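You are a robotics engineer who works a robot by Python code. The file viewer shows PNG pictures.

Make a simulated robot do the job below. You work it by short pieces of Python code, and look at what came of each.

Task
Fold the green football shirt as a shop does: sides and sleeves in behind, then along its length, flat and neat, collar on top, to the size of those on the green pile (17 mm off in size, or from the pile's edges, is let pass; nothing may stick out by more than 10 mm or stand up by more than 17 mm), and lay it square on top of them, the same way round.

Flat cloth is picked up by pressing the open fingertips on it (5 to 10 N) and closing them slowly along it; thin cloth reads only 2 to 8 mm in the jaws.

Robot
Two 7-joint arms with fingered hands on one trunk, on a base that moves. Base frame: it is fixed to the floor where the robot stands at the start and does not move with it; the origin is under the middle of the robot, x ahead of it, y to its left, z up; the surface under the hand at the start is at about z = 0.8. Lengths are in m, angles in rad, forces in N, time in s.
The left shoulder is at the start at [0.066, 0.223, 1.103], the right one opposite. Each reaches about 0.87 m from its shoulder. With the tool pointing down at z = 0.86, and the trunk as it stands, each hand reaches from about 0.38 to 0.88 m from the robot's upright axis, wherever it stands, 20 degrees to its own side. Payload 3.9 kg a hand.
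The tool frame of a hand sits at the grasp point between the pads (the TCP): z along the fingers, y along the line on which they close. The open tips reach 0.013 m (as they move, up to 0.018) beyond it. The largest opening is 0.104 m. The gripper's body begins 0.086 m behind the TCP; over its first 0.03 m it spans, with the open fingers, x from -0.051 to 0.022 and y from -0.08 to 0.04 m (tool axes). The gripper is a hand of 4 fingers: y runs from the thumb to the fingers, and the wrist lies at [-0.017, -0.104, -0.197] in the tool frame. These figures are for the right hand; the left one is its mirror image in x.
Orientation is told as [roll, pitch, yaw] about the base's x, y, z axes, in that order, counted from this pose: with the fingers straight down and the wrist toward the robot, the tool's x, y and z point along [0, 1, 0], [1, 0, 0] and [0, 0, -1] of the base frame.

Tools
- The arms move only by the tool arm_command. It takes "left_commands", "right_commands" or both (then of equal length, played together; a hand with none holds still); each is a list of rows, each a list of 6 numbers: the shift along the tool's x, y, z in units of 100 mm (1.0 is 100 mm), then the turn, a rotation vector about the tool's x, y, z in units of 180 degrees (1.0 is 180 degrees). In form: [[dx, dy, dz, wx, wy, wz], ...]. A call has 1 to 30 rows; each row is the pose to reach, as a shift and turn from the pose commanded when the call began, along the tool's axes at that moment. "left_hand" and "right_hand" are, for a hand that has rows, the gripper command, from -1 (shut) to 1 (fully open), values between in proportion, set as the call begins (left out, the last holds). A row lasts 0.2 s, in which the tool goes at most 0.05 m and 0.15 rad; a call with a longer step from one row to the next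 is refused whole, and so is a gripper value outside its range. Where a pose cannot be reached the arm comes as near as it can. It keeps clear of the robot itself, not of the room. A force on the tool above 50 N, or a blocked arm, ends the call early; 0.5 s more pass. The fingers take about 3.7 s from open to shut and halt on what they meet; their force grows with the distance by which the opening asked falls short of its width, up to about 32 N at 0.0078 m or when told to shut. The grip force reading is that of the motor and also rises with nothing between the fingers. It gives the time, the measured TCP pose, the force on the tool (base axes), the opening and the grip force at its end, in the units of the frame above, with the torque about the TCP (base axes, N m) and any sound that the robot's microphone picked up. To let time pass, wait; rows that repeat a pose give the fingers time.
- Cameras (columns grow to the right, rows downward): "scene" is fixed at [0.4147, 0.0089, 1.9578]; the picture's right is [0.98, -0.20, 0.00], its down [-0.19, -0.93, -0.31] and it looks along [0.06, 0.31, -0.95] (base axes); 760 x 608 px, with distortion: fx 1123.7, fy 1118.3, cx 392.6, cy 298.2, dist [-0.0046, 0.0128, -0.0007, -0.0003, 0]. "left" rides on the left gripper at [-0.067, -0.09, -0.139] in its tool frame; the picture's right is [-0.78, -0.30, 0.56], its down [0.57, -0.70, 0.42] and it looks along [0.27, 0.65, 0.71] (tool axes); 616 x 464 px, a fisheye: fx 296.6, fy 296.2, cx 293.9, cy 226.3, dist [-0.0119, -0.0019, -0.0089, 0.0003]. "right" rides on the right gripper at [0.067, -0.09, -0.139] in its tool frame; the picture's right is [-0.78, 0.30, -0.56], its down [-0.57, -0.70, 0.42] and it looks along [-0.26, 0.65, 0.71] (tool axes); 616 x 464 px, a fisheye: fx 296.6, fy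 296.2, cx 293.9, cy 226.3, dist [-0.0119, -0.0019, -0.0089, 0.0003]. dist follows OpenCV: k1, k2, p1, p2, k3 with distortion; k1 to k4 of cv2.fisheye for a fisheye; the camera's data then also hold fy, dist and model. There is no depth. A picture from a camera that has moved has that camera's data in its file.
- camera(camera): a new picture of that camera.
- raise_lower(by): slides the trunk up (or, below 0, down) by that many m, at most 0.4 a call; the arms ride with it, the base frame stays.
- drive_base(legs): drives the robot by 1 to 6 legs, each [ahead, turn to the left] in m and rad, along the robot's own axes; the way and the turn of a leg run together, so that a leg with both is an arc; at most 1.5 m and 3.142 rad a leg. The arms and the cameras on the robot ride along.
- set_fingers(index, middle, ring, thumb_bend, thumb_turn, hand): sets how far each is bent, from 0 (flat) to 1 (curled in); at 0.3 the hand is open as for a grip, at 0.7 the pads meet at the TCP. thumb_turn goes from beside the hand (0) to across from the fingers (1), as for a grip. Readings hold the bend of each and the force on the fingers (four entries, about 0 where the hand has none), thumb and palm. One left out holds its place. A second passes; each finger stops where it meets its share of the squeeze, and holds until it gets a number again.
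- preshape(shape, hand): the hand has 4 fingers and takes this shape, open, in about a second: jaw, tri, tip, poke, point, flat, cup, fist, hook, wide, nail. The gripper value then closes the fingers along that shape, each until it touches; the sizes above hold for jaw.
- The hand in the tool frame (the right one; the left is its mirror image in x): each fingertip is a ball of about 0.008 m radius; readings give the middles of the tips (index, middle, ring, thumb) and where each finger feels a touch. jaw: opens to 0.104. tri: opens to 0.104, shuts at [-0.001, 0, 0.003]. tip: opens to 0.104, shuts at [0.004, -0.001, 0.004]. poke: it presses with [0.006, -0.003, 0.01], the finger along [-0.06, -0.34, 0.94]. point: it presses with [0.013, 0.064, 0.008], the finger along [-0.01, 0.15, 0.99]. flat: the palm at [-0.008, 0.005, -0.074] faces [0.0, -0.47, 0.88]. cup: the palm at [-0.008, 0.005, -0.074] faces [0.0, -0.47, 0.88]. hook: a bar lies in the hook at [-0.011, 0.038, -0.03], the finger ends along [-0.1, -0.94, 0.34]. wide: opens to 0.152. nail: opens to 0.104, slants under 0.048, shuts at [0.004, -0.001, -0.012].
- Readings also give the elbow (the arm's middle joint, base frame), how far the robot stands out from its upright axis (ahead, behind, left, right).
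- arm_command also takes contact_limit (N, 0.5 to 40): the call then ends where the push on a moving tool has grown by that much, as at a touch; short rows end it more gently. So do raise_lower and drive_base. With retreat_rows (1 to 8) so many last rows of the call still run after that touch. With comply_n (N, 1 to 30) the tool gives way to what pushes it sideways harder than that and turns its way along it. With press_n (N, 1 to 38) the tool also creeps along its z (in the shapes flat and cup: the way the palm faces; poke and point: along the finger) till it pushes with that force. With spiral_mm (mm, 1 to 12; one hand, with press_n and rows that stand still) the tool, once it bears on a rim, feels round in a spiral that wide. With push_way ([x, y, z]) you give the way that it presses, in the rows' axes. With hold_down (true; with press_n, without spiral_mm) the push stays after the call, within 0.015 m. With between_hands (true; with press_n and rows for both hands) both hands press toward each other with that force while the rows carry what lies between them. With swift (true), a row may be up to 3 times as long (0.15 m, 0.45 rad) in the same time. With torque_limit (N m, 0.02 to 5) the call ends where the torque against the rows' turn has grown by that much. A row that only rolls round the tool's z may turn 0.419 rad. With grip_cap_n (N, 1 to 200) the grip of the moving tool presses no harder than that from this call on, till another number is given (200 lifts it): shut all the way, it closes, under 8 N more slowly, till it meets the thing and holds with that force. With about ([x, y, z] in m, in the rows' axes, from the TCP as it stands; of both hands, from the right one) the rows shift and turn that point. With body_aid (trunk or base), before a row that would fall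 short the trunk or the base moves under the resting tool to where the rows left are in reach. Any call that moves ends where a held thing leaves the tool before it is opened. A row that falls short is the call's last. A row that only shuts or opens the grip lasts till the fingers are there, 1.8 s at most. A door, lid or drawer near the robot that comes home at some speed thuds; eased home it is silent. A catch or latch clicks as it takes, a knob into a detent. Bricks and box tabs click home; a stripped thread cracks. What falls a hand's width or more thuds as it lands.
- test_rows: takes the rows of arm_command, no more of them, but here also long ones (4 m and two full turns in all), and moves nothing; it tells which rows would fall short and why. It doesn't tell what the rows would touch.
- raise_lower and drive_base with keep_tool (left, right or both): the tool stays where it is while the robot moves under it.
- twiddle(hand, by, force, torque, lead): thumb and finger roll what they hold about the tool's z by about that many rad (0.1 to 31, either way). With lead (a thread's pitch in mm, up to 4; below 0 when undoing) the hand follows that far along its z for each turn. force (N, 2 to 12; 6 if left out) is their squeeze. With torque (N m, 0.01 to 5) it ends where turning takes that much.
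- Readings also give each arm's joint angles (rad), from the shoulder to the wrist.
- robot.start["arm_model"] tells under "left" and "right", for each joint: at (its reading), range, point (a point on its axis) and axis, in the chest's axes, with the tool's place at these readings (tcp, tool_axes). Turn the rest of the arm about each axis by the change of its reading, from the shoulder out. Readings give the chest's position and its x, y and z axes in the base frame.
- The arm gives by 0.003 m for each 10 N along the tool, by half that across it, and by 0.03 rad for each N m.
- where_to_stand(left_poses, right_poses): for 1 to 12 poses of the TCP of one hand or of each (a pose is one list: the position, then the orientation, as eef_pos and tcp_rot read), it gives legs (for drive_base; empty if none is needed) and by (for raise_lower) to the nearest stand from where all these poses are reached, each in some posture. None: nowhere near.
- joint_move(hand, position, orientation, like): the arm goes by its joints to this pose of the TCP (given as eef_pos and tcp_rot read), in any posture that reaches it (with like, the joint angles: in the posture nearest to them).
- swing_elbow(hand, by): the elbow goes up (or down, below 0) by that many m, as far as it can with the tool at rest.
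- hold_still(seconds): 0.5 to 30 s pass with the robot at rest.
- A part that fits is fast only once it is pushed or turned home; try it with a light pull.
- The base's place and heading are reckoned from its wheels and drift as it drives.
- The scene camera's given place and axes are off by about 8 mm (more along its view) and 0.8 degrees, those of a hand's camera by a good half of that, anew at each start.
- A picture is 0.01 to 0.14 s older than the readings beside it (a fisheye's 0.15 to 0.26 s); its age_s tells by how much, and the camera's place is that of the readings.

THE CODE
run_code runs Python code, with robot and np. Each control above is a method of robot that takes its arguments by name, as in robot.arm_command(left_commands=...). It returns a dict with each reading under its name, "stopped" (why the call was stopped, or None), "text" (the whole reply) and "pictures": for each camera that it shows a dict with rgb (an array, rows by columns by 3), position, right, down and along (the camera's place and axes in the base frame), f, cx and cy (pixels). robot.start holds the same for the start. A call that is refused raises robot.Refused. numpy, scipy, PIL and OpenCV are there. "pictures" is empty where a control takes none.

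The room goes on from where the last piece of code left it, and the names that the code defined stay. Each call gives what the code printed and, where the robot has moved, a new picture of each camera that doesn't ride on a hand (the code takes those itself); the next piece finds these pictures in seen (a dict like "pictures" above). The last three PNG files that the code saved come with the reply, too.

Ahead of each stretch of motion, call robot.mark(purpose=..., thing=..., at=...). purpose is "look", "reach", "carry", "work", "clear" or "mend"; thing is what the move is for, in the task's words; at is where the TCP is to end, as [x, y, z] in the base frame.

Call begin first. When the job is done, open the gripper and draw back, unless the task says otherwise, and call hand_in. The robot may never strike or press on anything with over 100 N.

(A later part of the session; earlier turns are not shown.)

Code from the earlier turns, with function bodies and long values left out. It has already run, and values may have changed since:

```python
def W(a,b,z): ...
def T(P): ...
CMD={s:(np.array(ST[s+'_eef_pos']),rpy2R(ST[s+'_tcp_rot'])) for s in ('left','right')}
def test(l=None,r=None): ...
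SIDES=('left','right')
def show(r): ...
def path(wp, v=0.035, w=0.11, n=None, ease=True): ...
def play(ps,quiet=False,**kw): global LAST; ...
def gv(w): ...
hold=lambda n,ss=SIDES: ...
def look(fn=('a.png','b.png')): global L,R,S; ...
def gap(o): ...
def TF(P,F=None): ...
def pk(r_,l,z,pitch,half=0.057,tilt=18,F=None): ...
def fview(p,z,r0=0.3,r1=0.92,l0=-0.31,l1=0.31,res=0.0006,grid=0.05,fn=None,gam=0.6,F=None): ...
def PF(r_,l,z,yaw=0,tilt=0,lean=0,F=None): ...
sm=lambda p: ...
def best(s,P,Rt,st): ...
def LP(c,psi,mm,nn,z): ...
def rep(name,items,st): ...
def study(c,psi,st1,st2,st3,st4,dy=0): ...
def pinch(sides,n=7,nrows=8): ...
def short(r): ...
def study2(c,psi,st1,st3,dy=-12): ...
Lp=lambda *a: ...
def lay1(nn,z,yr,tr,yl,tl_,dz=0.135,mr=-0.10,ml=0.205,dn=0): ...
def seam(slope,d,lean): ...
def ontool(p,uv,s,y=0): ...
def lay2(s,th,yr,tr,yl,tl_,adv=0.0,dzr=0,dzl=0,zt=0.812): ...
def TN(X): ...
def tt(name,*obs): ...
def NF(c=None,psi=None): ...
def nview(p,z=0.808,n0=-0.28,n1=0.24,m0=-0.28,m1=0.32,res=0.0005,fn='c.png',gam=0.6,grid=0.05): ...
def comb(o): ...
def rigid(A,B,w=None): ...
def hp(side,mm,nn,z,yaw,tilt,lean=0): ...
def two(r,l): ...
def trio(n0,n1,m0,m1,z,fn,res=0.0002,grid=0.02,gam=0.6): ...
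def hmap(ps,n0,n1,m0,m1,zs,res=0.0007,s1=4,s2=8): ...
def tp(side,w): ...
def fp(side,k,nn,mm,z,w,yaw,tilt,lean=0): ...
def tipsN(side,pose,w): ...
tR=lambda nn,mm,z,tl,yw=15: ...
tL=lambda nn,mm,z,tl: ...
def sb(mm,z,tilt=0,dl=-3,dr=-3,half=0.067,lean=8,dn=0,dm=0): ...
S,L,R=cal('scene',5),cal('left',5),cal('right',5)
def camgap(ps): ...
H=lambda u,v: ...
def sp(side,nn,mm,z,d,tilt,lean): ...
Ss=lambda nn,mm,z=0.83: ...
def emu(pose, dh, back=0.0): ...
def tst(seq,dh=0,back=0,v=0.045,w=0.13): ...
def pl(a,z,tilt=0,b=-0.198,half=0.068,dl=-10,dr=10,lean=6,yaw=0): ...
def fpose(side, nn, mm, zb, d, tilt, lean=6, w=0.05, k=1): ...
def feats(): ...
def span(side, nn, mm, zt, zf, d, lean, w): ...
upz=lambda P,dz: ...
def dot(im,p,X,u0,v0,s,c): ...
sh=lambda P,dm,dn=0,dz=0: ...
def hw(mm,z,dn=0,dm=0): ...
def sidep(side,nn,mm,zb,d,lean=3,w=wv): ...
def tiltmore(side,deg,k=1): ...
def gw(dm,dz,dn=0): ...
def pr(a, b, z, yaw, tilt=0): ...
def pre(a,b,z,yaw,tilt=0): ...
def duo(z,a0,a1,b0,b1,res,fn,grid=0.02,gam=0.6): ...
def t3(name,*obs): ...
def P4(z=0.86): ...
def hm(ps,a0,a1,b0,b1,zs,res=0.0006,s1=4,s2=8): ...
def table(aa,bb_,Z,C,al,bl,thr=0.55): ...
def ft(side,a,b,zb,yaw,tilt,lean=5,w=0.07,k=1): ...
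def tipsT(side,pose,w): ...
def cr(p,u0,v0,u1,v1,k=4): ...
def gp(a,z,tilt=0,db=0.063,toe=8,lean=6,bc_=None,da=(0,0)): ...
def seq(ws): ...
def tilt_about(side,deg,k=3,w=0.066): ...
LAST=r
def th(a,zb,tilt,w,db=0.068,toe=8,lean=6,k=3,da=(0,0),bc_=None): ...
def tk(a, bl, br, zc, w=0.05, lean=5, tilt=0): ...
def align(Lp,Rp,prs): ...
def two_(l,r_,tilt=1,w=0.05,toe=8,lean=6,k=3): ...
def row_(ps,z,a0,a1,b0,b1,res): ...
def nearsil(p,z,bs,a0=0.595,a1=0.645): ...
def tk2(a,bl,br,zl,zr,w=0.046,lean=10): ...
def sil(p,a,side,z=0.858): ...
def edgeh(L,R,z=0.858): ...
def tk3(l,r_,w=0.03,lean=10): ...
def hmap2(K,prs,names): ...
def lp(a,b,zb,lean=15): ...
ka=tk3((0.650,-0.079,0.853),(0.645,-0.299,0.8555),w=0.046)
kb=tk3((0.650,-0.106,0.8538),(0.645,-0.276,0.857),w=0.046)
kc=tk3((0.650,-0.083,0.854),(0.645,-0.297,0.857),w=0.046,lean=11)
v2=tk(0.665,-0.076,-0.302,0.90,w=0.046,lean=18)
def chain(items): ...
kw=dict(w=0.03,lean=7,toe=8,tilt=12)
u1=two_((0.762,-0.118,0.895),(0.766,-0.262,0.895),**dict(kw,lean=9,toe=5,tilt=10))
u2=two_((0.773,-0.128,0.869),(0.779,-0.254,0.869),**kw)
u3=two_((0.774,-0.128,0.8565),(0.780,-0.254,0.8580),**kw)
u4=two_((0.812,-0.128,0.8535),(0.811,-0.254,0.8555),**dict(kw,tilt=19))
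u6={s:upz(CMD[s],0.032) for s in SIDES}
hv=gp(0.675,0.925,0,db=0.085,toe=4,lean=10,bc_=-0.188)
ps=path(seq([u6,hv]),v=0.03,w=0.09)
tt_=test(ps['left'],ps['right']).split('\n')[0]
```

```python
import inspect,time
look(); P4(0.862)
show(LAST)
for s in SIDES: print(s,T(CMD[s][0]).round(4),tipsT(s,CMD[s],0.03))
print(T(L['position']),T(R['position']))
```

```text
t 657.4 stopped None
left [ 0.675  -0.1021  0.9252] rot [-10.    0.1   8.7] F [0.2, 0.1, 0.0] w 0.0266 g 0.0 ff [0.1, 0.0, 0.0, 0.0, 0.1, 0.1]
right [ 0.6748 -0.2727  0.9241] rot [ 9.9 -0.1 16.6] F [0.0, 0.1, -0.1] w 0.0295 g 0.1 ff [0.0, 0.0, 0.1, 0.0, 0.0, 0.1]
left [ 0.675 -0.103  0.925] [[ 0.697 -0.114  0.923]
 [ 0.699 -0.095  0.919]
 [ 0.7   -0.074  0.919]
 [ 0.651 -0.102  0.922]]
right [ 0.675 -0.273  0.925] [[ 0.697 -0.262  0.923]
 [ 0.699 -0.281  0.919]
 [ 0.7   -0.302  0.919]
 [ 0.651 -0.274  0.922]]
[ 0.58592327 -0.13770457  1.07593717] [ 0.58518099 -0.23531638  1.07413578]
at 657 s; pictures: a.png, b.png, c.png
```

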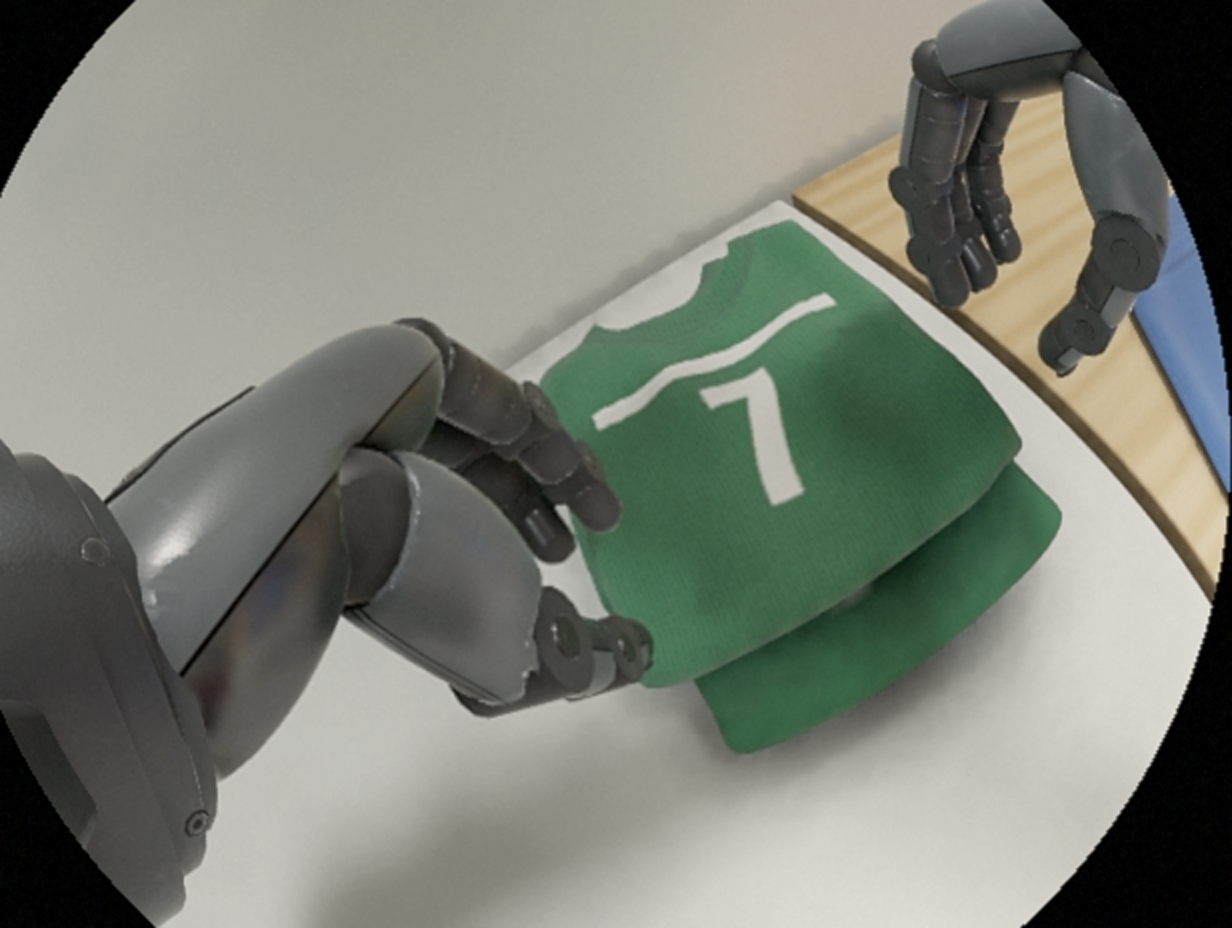

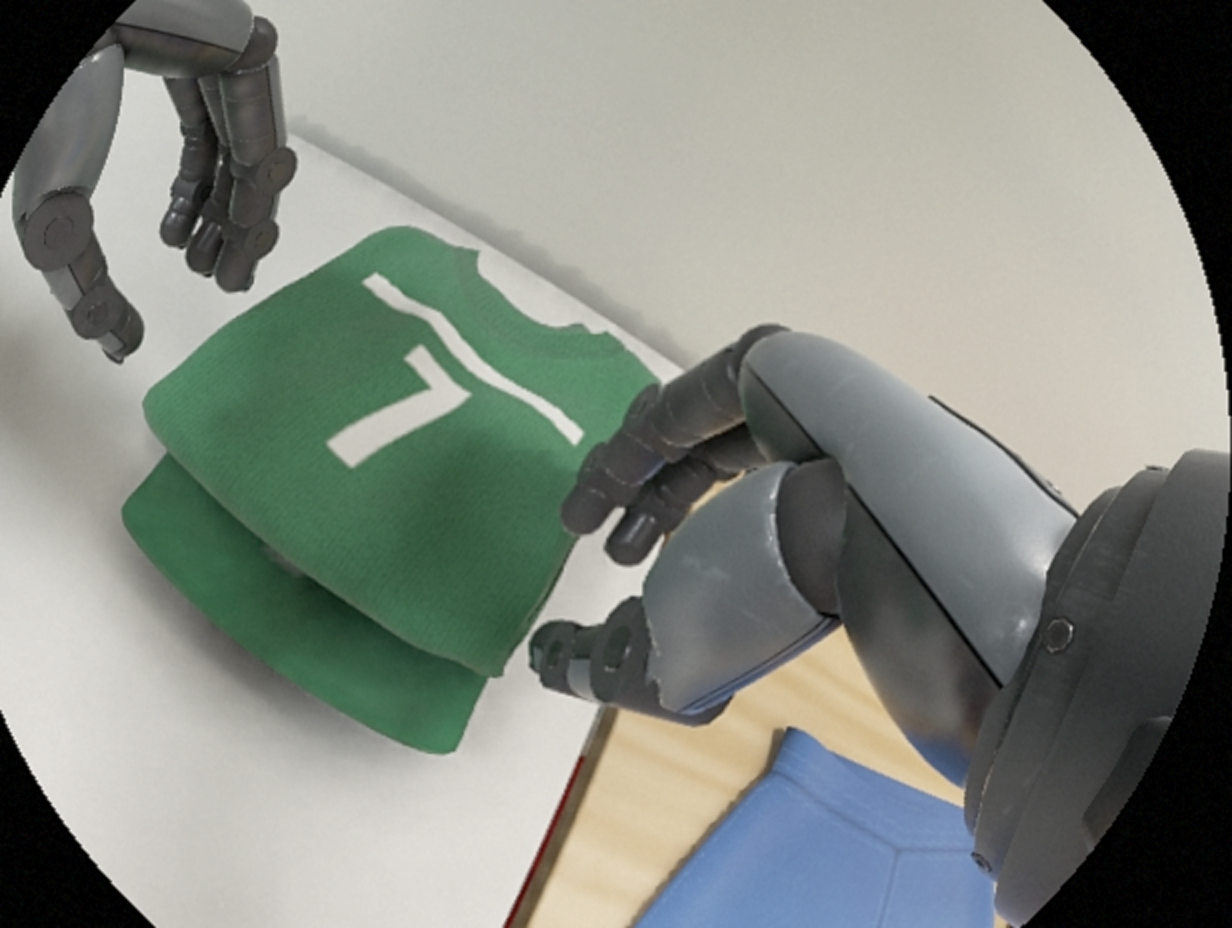

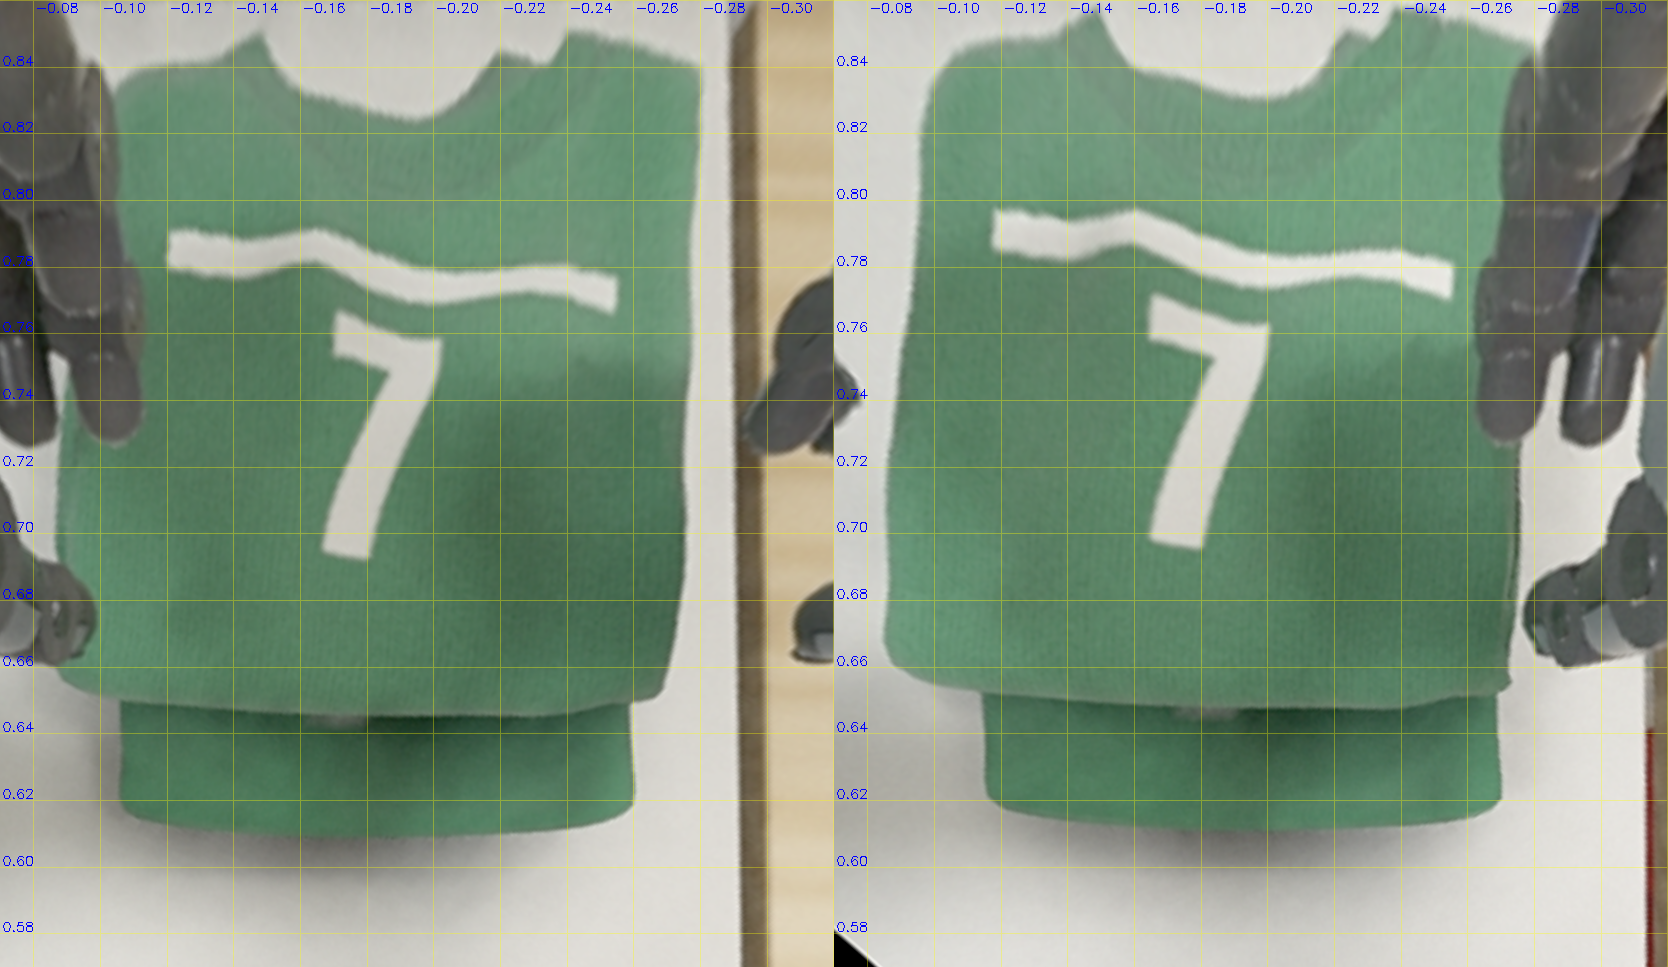

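```python
wq=0.024
for tilt,toe,lean in ((8,10,4),(10,12,3),(10,8,6)):
    g=two_((0.642,-0.124,0.849),(0.638,-0.240,0.849),tilt=tilt,w=wq,toe=toe,lean=lean,k=3)
    print(tilt,toe,lean,'camgap',camgap({s:[g[s]] for s in SIDES}))
    for s in SIDES: print(s,T(g[s][0]).round(4),tipsT(s,g[s],wq).tolist(),'\n   shut',tipsT(s,g[s],0.003).tolist())
print(LAST.keys())
```

```text
8 10 4 camgap [0.035]
left [ 0.6619 -0.1273  0.8629] [[0.68, -0.139, 0.862], [0.684, -0.12, 0.861], [0.687, -0.1, 0.863], [0.642, -0.124, 0.857]] 
   shut [[0.67, -0.136, 0.861], [0.674, -0.119, 0.859], [0.677, -0.099, 0.862], [0.652, -0.126, 0.858]]
right [ 0.6579 -0.2367  0.8629] [[0.676, -0.225, 0.862], [0.68, -0.244, 0.861], [0.683, -0.264, 0.863], [0.638, -0.24, 0.857]] 
   shut [[0.666, -0.228, 0.861], [0.67, -0.245, 0.859], [0.673, -0.265, 0.862], [0.648, -0.238, 0.858]]
10 12 3 camgap [0.039]
left [ 0.6615 -0.128   0.8636] [[0.679, -0.14, 0.863], [0.684, -0.122, 0.862], [0.688, -0.102, 0.865], [0.642, -0.124, 0.857]] 
   shut [[0.67, -0.137, 0.862], [0.674, -0.12, 0.861], [0.677, -0.101, 0.864], [0.652, -0.126, 0.859]]
right [ 0.6575 -0.236   0.8636] [[0.675, -0.224, 0.863], [0.68, -0.242, 0.862], [0.684, -0.262, 0.865], [0.638, -0.24, 0.857]] 
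   shut [[0.666, -0.227, 0.862], [0.67, -0.244, 0.861], [0.673, -0.263, 0.864], [0.648, -0.238, 0.859]]
10 8 6 camgap [0.04]
left [ 0.6618 -0.1265  0.8635] [[0.68, -0.138, 0.864], [0.684, -0.119, 0.862], [0.686, -0.099, 0.864], [0.642, -0.124, 0.857]] 
   shut [[0.671, -0.135, 0.862], [0.673, -0.117, 0.86], [0.676, -0.098, 0.862], [0.652, -0.125, 0.859]]
right [ 0.6578 -0.2375  0.8635] [[0.676, -0.226, 0.864], [0.68, -0.245, 0.862], [0.682, -0.265, 0.864], [0.638, -0.24, 0.857]] 
   shut [[0.667, -0.229, 0.862], [0.669, -0.247, 0.86], [0.672, -0.266, 0.862], [0.648, -0.239, 0.859]]
dict_keys(['stopped', 'text', 't', 'left_eef_pos', 'left_tcp_rot', 'left_contact_force', 'left_wrist_torque', 'left_gripper_width', 'left_grip_force', 'left_shape', 'left_bend', 'left_finger forces', 'left_fingertips', 'left_joint angles', 'left_elbow', 'right_eef_pos', 'right_tcp_rot', 'right_contact_force', 'right_wrist_torque', 'right_gripper_width', 'right_grip_force', 'right_shape', 'right_bend', 'right_finger forces', 'right_fingertips', 'right_joint angles', 'right_elbow', "left joints allow a turn about the tool's z of", "right joints allow a turn about the tool's z of", 'trunk travel left (down, up)', 'robot x, y, heading', 'stands out', 'chest position', 'chest axes', 'pictures'])
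at 657 s; pictures: none, as the robot has not moved
```

```python
g=two_((0.6415,-0.123,0.8495),(0.6375,-0.240,0.8495),tilt=8,w=wq,toe=8,lean=6,k=3)
pre={s:upz(g[s],0.026) for s in SIDES}
ps=path(seq([pre,g]),v=0.016,w=0.06)
print(len(ps['left']),min(camgap(ps)));print(test(ps['left'],ps['right']))
robot.mark(purpose='mend',thing='green football shirt',at=[float(x) for x in g['left'][0]])
r=play(ps,left_hand=gv(wq),right_hand=gv(wq))
for s in SIDES: print(s,[T(np.array(t)).round(3).tolist() for t in r[s+'_fingertips']] if isinstance(r[s+'_fingertips'],list) else r[s+'_fingertips'])
look(); P4(0.86)
```

```text
7 0.039
every row is in reach
left fingertips at the last pose, as now bent (base frame): [[0.695, 0.015, 0.864], [0.694, 0.035, 0.862], [0.693, 0.055, 0.864], [0.649, 0.02, 0.858]]
right fingertips at the last pose, as now bent (base frame): [[0.711, -0.072, 0.863], [0.719, -0.09, 0.861], [0.726, -0.11, 0.862], [0.672, -0.096, 0.857]]
t 659.4 stopped None
left [ 0.661  -0.1244  0.8641] rot [-6.3 -8.   4.5] F [0.3, 0.2, 1.6] w 0.0232 g 0.0 ff [0.1, 0.0, 0.1, 0.0, 0.0, 0.1]
right [ 0.6579 -0.2367  0.8647] rot [ 5.9 -8.3 20.5] F [-0.2, 0.1, 3.5] w 0.023 g 0.0 ff [0.0, 0.0, 0.0, 0.0, 0.0, 0.1]
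left [[-0.005, 0.021, 0.004], [0.015, 0.017, 0.004], [0.035, 0.013, 0.0], [-0.005, -0.02, 0.003]]
right [[0.013, 0.018, 0.004], [-0.007, 0.021, 0.004], [-0.026, 0.026, 0.001], [-0.004, -0.021, 0.003]]
at 659 s; pictures: scene, a.png, b.png, c.png
```

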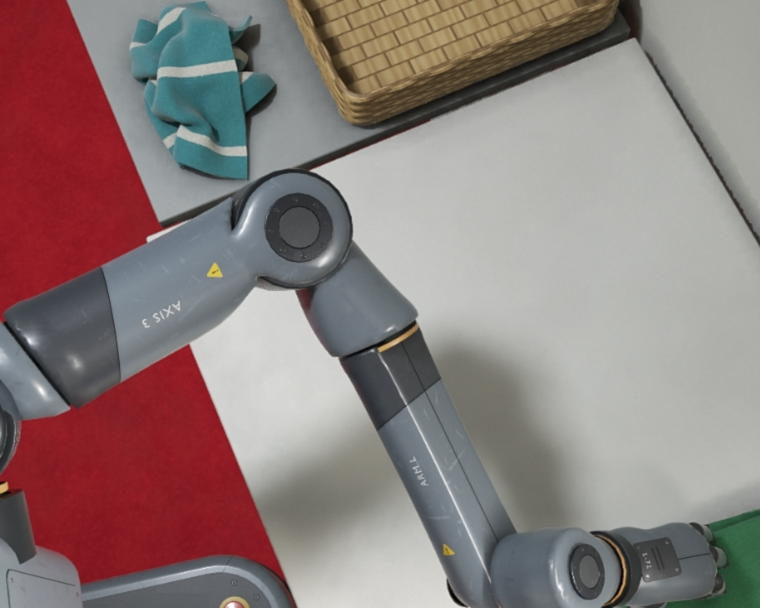

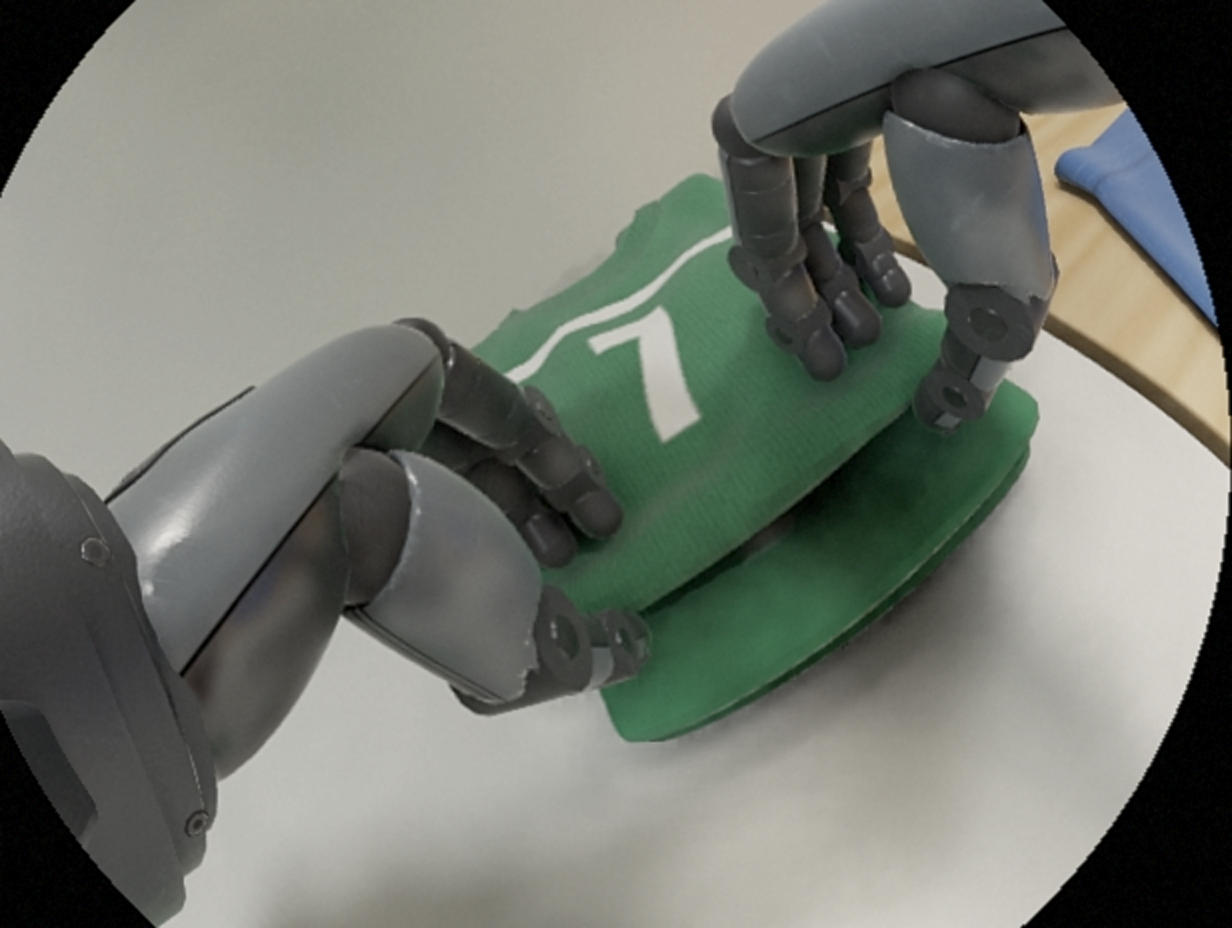

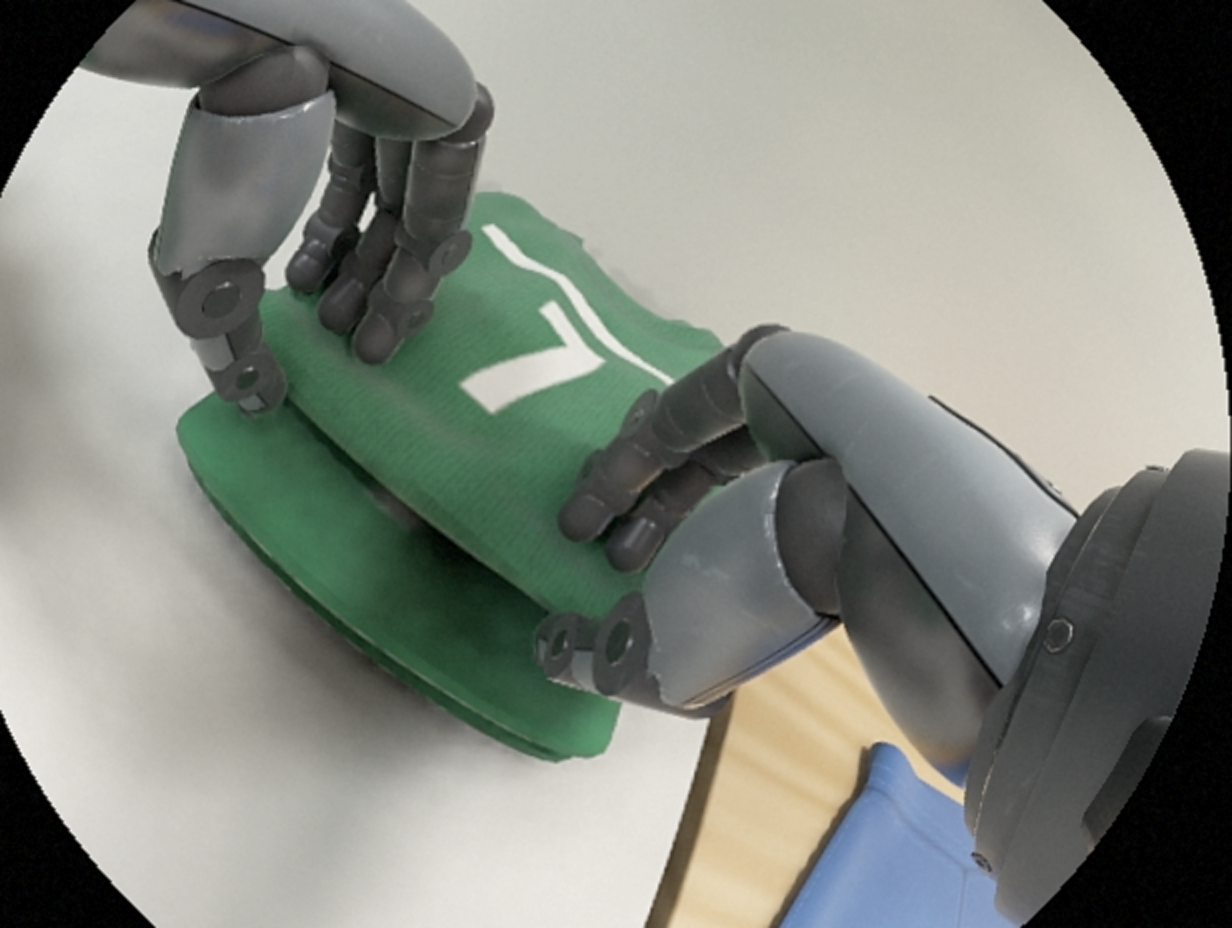

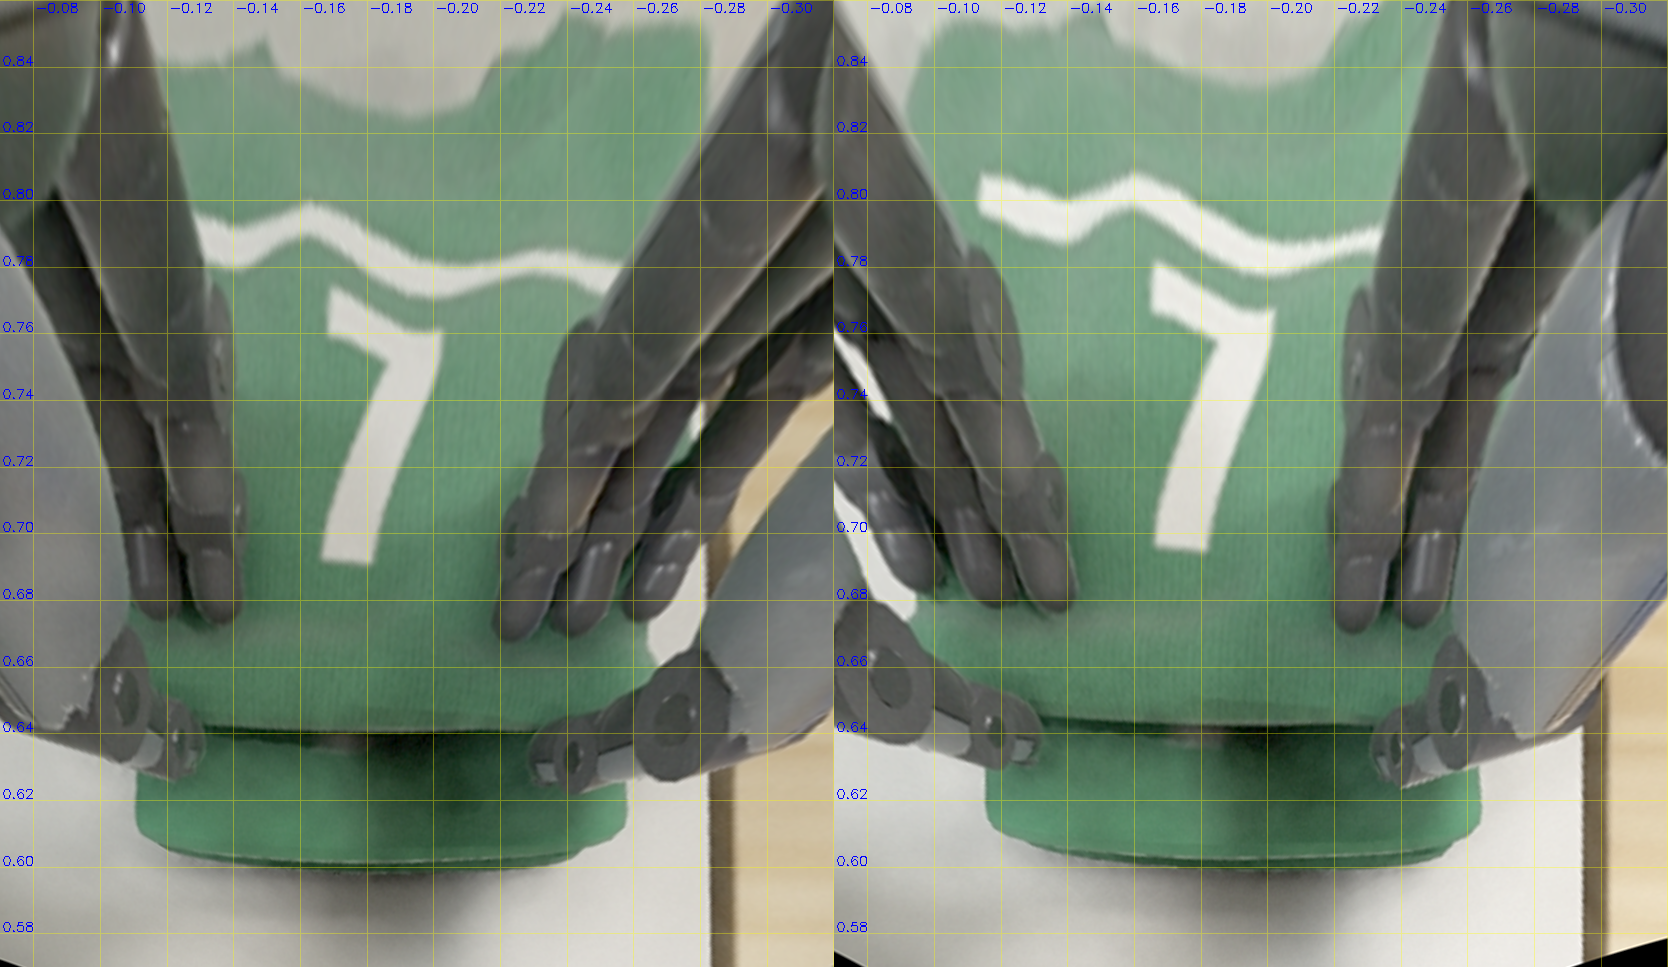

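```python
r=play(hold(2),quiet=True,press_n=5)
show(r)
r=play(hold(6),quiet=True,press_n=5,left_hand=-1,right_hand=-1)
show(r)
for s in SIDES: print(s,r[s+'_fingertips'])
look(); P4(0.86)
```

```text
t 660.2 stopped None
left [ 0.6609 -0.1246  0.8629] rot [-6.2 -8.   4.5] F [0.3, 0.3, 2.2] w 0.0239 g 0.0 ff [0.1, 0.0, 0.0, 0.0, 0.0, 0.0]
right [ 0.6581 -0.2366  0.8644] rot [ 5.8 -8.4 20.6] F [-0.2, -0.1, 4.4] w 0.0225 g 0.1 ff [0.0, 0.1, 0.1, 0.0, 0.1, 0.0]
t 662.8 stopped None
left [ 0.6606 -0.1253  0.8636] rot [-6.4 -8.2  4.5] F [1.1, -1.0, 5.3] w 0.0 g 31.9 ff [0.0, 0.0, 0.0, 0.1, 0.0, 0.1]
right [ 0.6582 -0.2357  0.8651] rot [ 5.8 -8.5 20.6] F [0.9, 1.8, 5.2] w 0.0 g 31.6 ff [0.0, 0.1, 0.0, 0.0, 0.0, 0.0]
left [[-0.0072, 0.0044, 0.0049], [0.011, 0.0077, 0.0028], [0.0304, 0.0027, 0.0014], [0.0023, -0.0075, 0.0029]]
right [[0.0077, 0.0026, 0.0041], [-0.0104, 0.0073, 0.0024], [-0.0299, 0.0023, 0.0006], [-0.0031, -0.0071, 0.0019]]
at 665 s; pictures: scene, a.png, b.png, c.png
```

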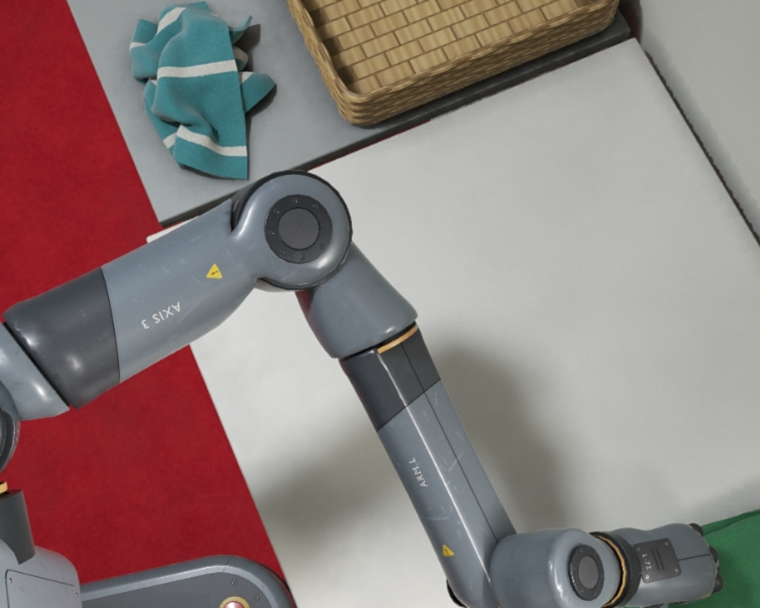

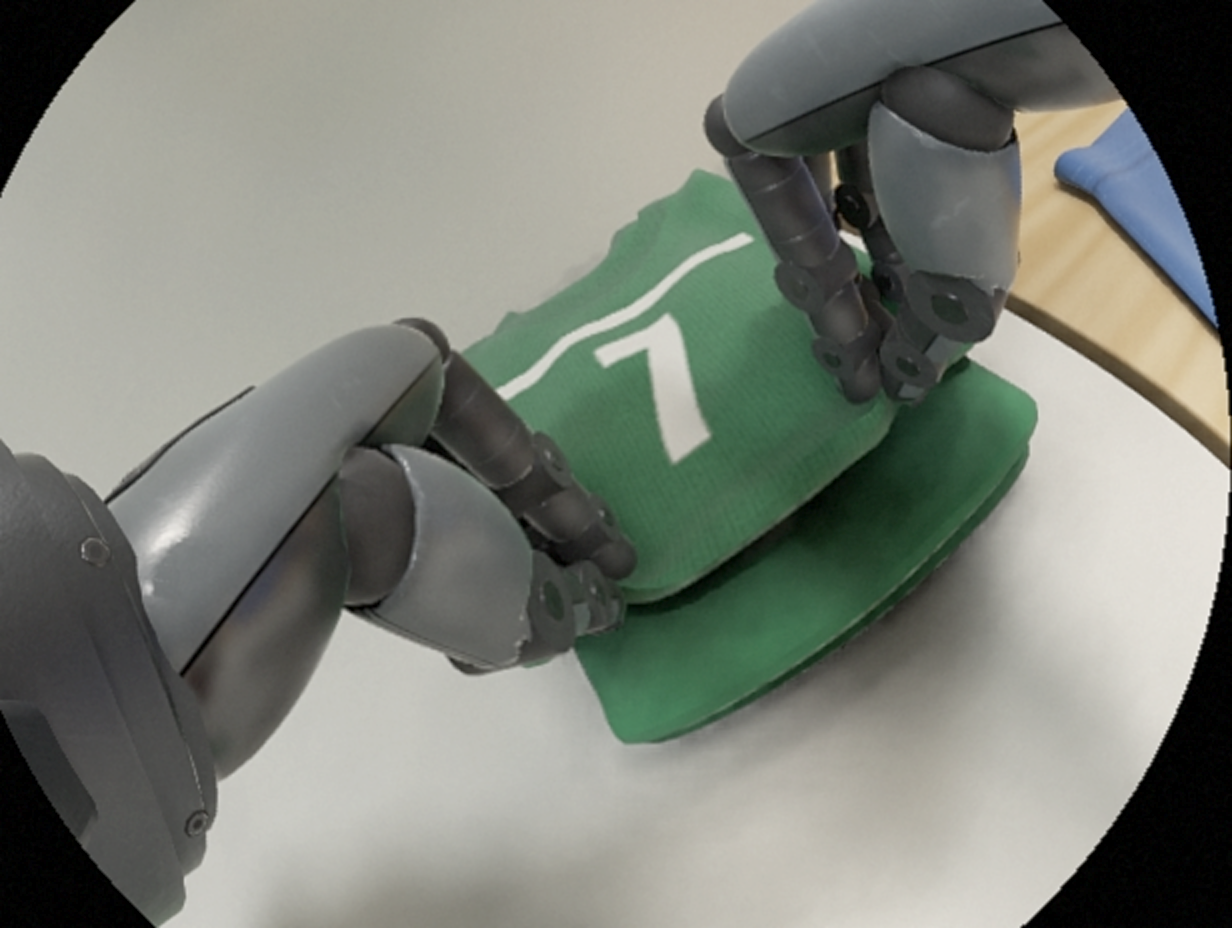

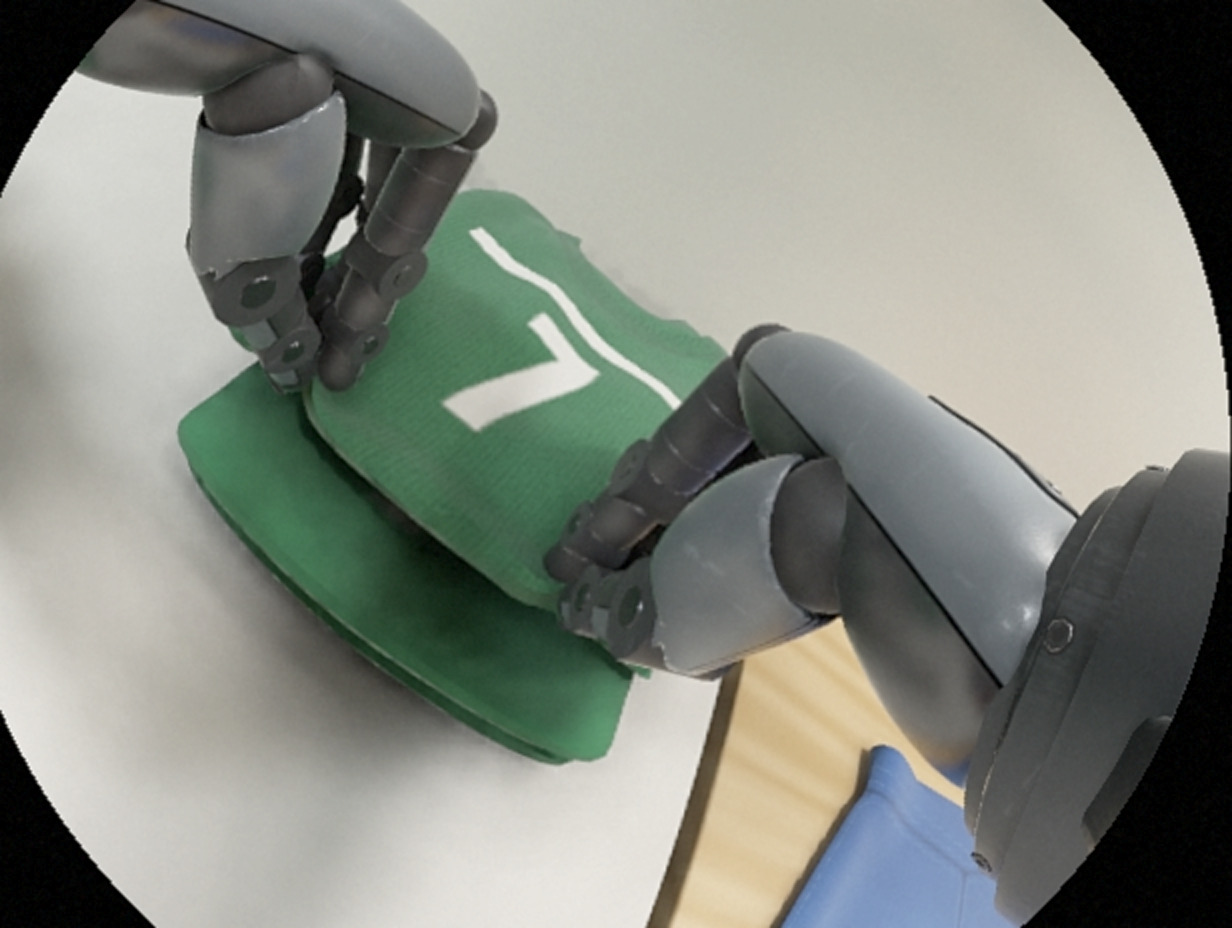

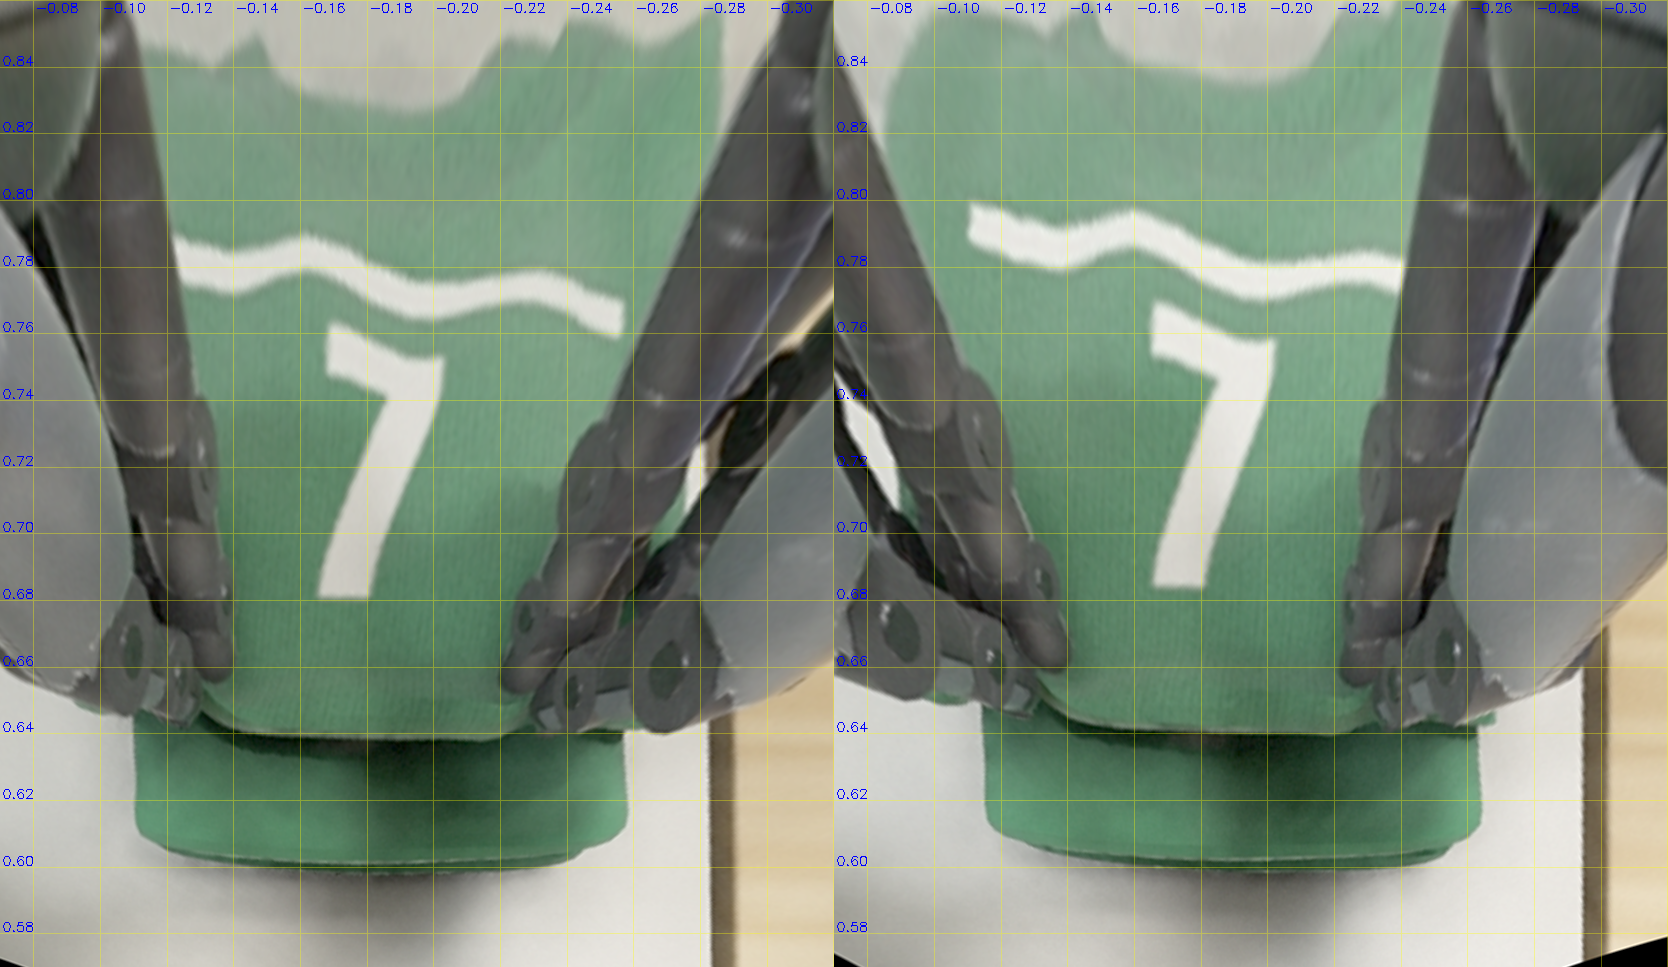

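```python
g0={s:CMD[s] for s in SIDES}
def sh(g,dl,dr): return {'left':(g['left'][0]+W(*dl)-W(0,0,0),g['left'][1]),'right':(g['right'][0]+W(*dr)-W(0,0,0),g['right'][1])}
m1=sh(g0,(-0.002,-0.001,0.006),(-0.002,-0.0005,0.006))
m2=sh(g0,(-0.0255,-0.0085,0.007),(-0.0215,-0.0075,0.007))
ps=path(seq([m1,m2]),n=10)
print(test(ps['left'],ps['right']).split('\n')[0],min(camgap(ps)))
robot.mark(purpose='mend',thing='green football shirt',at=[float(x) for x in m2['left'][0]])
r=play(ps)
look(); P4(0.862)
```

```text
every row is in reach 0.037
t 670.1 stopped None
left [ 0.636  -0.1341  0.8675] rot [-6.3 -7.9  4.5] F [0.9, -1.1, 0.5] w 0.0 g 32.8 ff [0.1, 0.0, 0.0, 0.0, 0.0, 0.0]
right [ 0.6369 -0.2441  0.8684] rot [ 6.  -8.2 20.5] F [0.3, 2.3, 0.6] w 0.0 g 31.9 ff [0.1, 0.0, 0.0, 0.0, 0.0, 0.0]
at 670 s; pictures: scene, a.png, b.png, c.png
```

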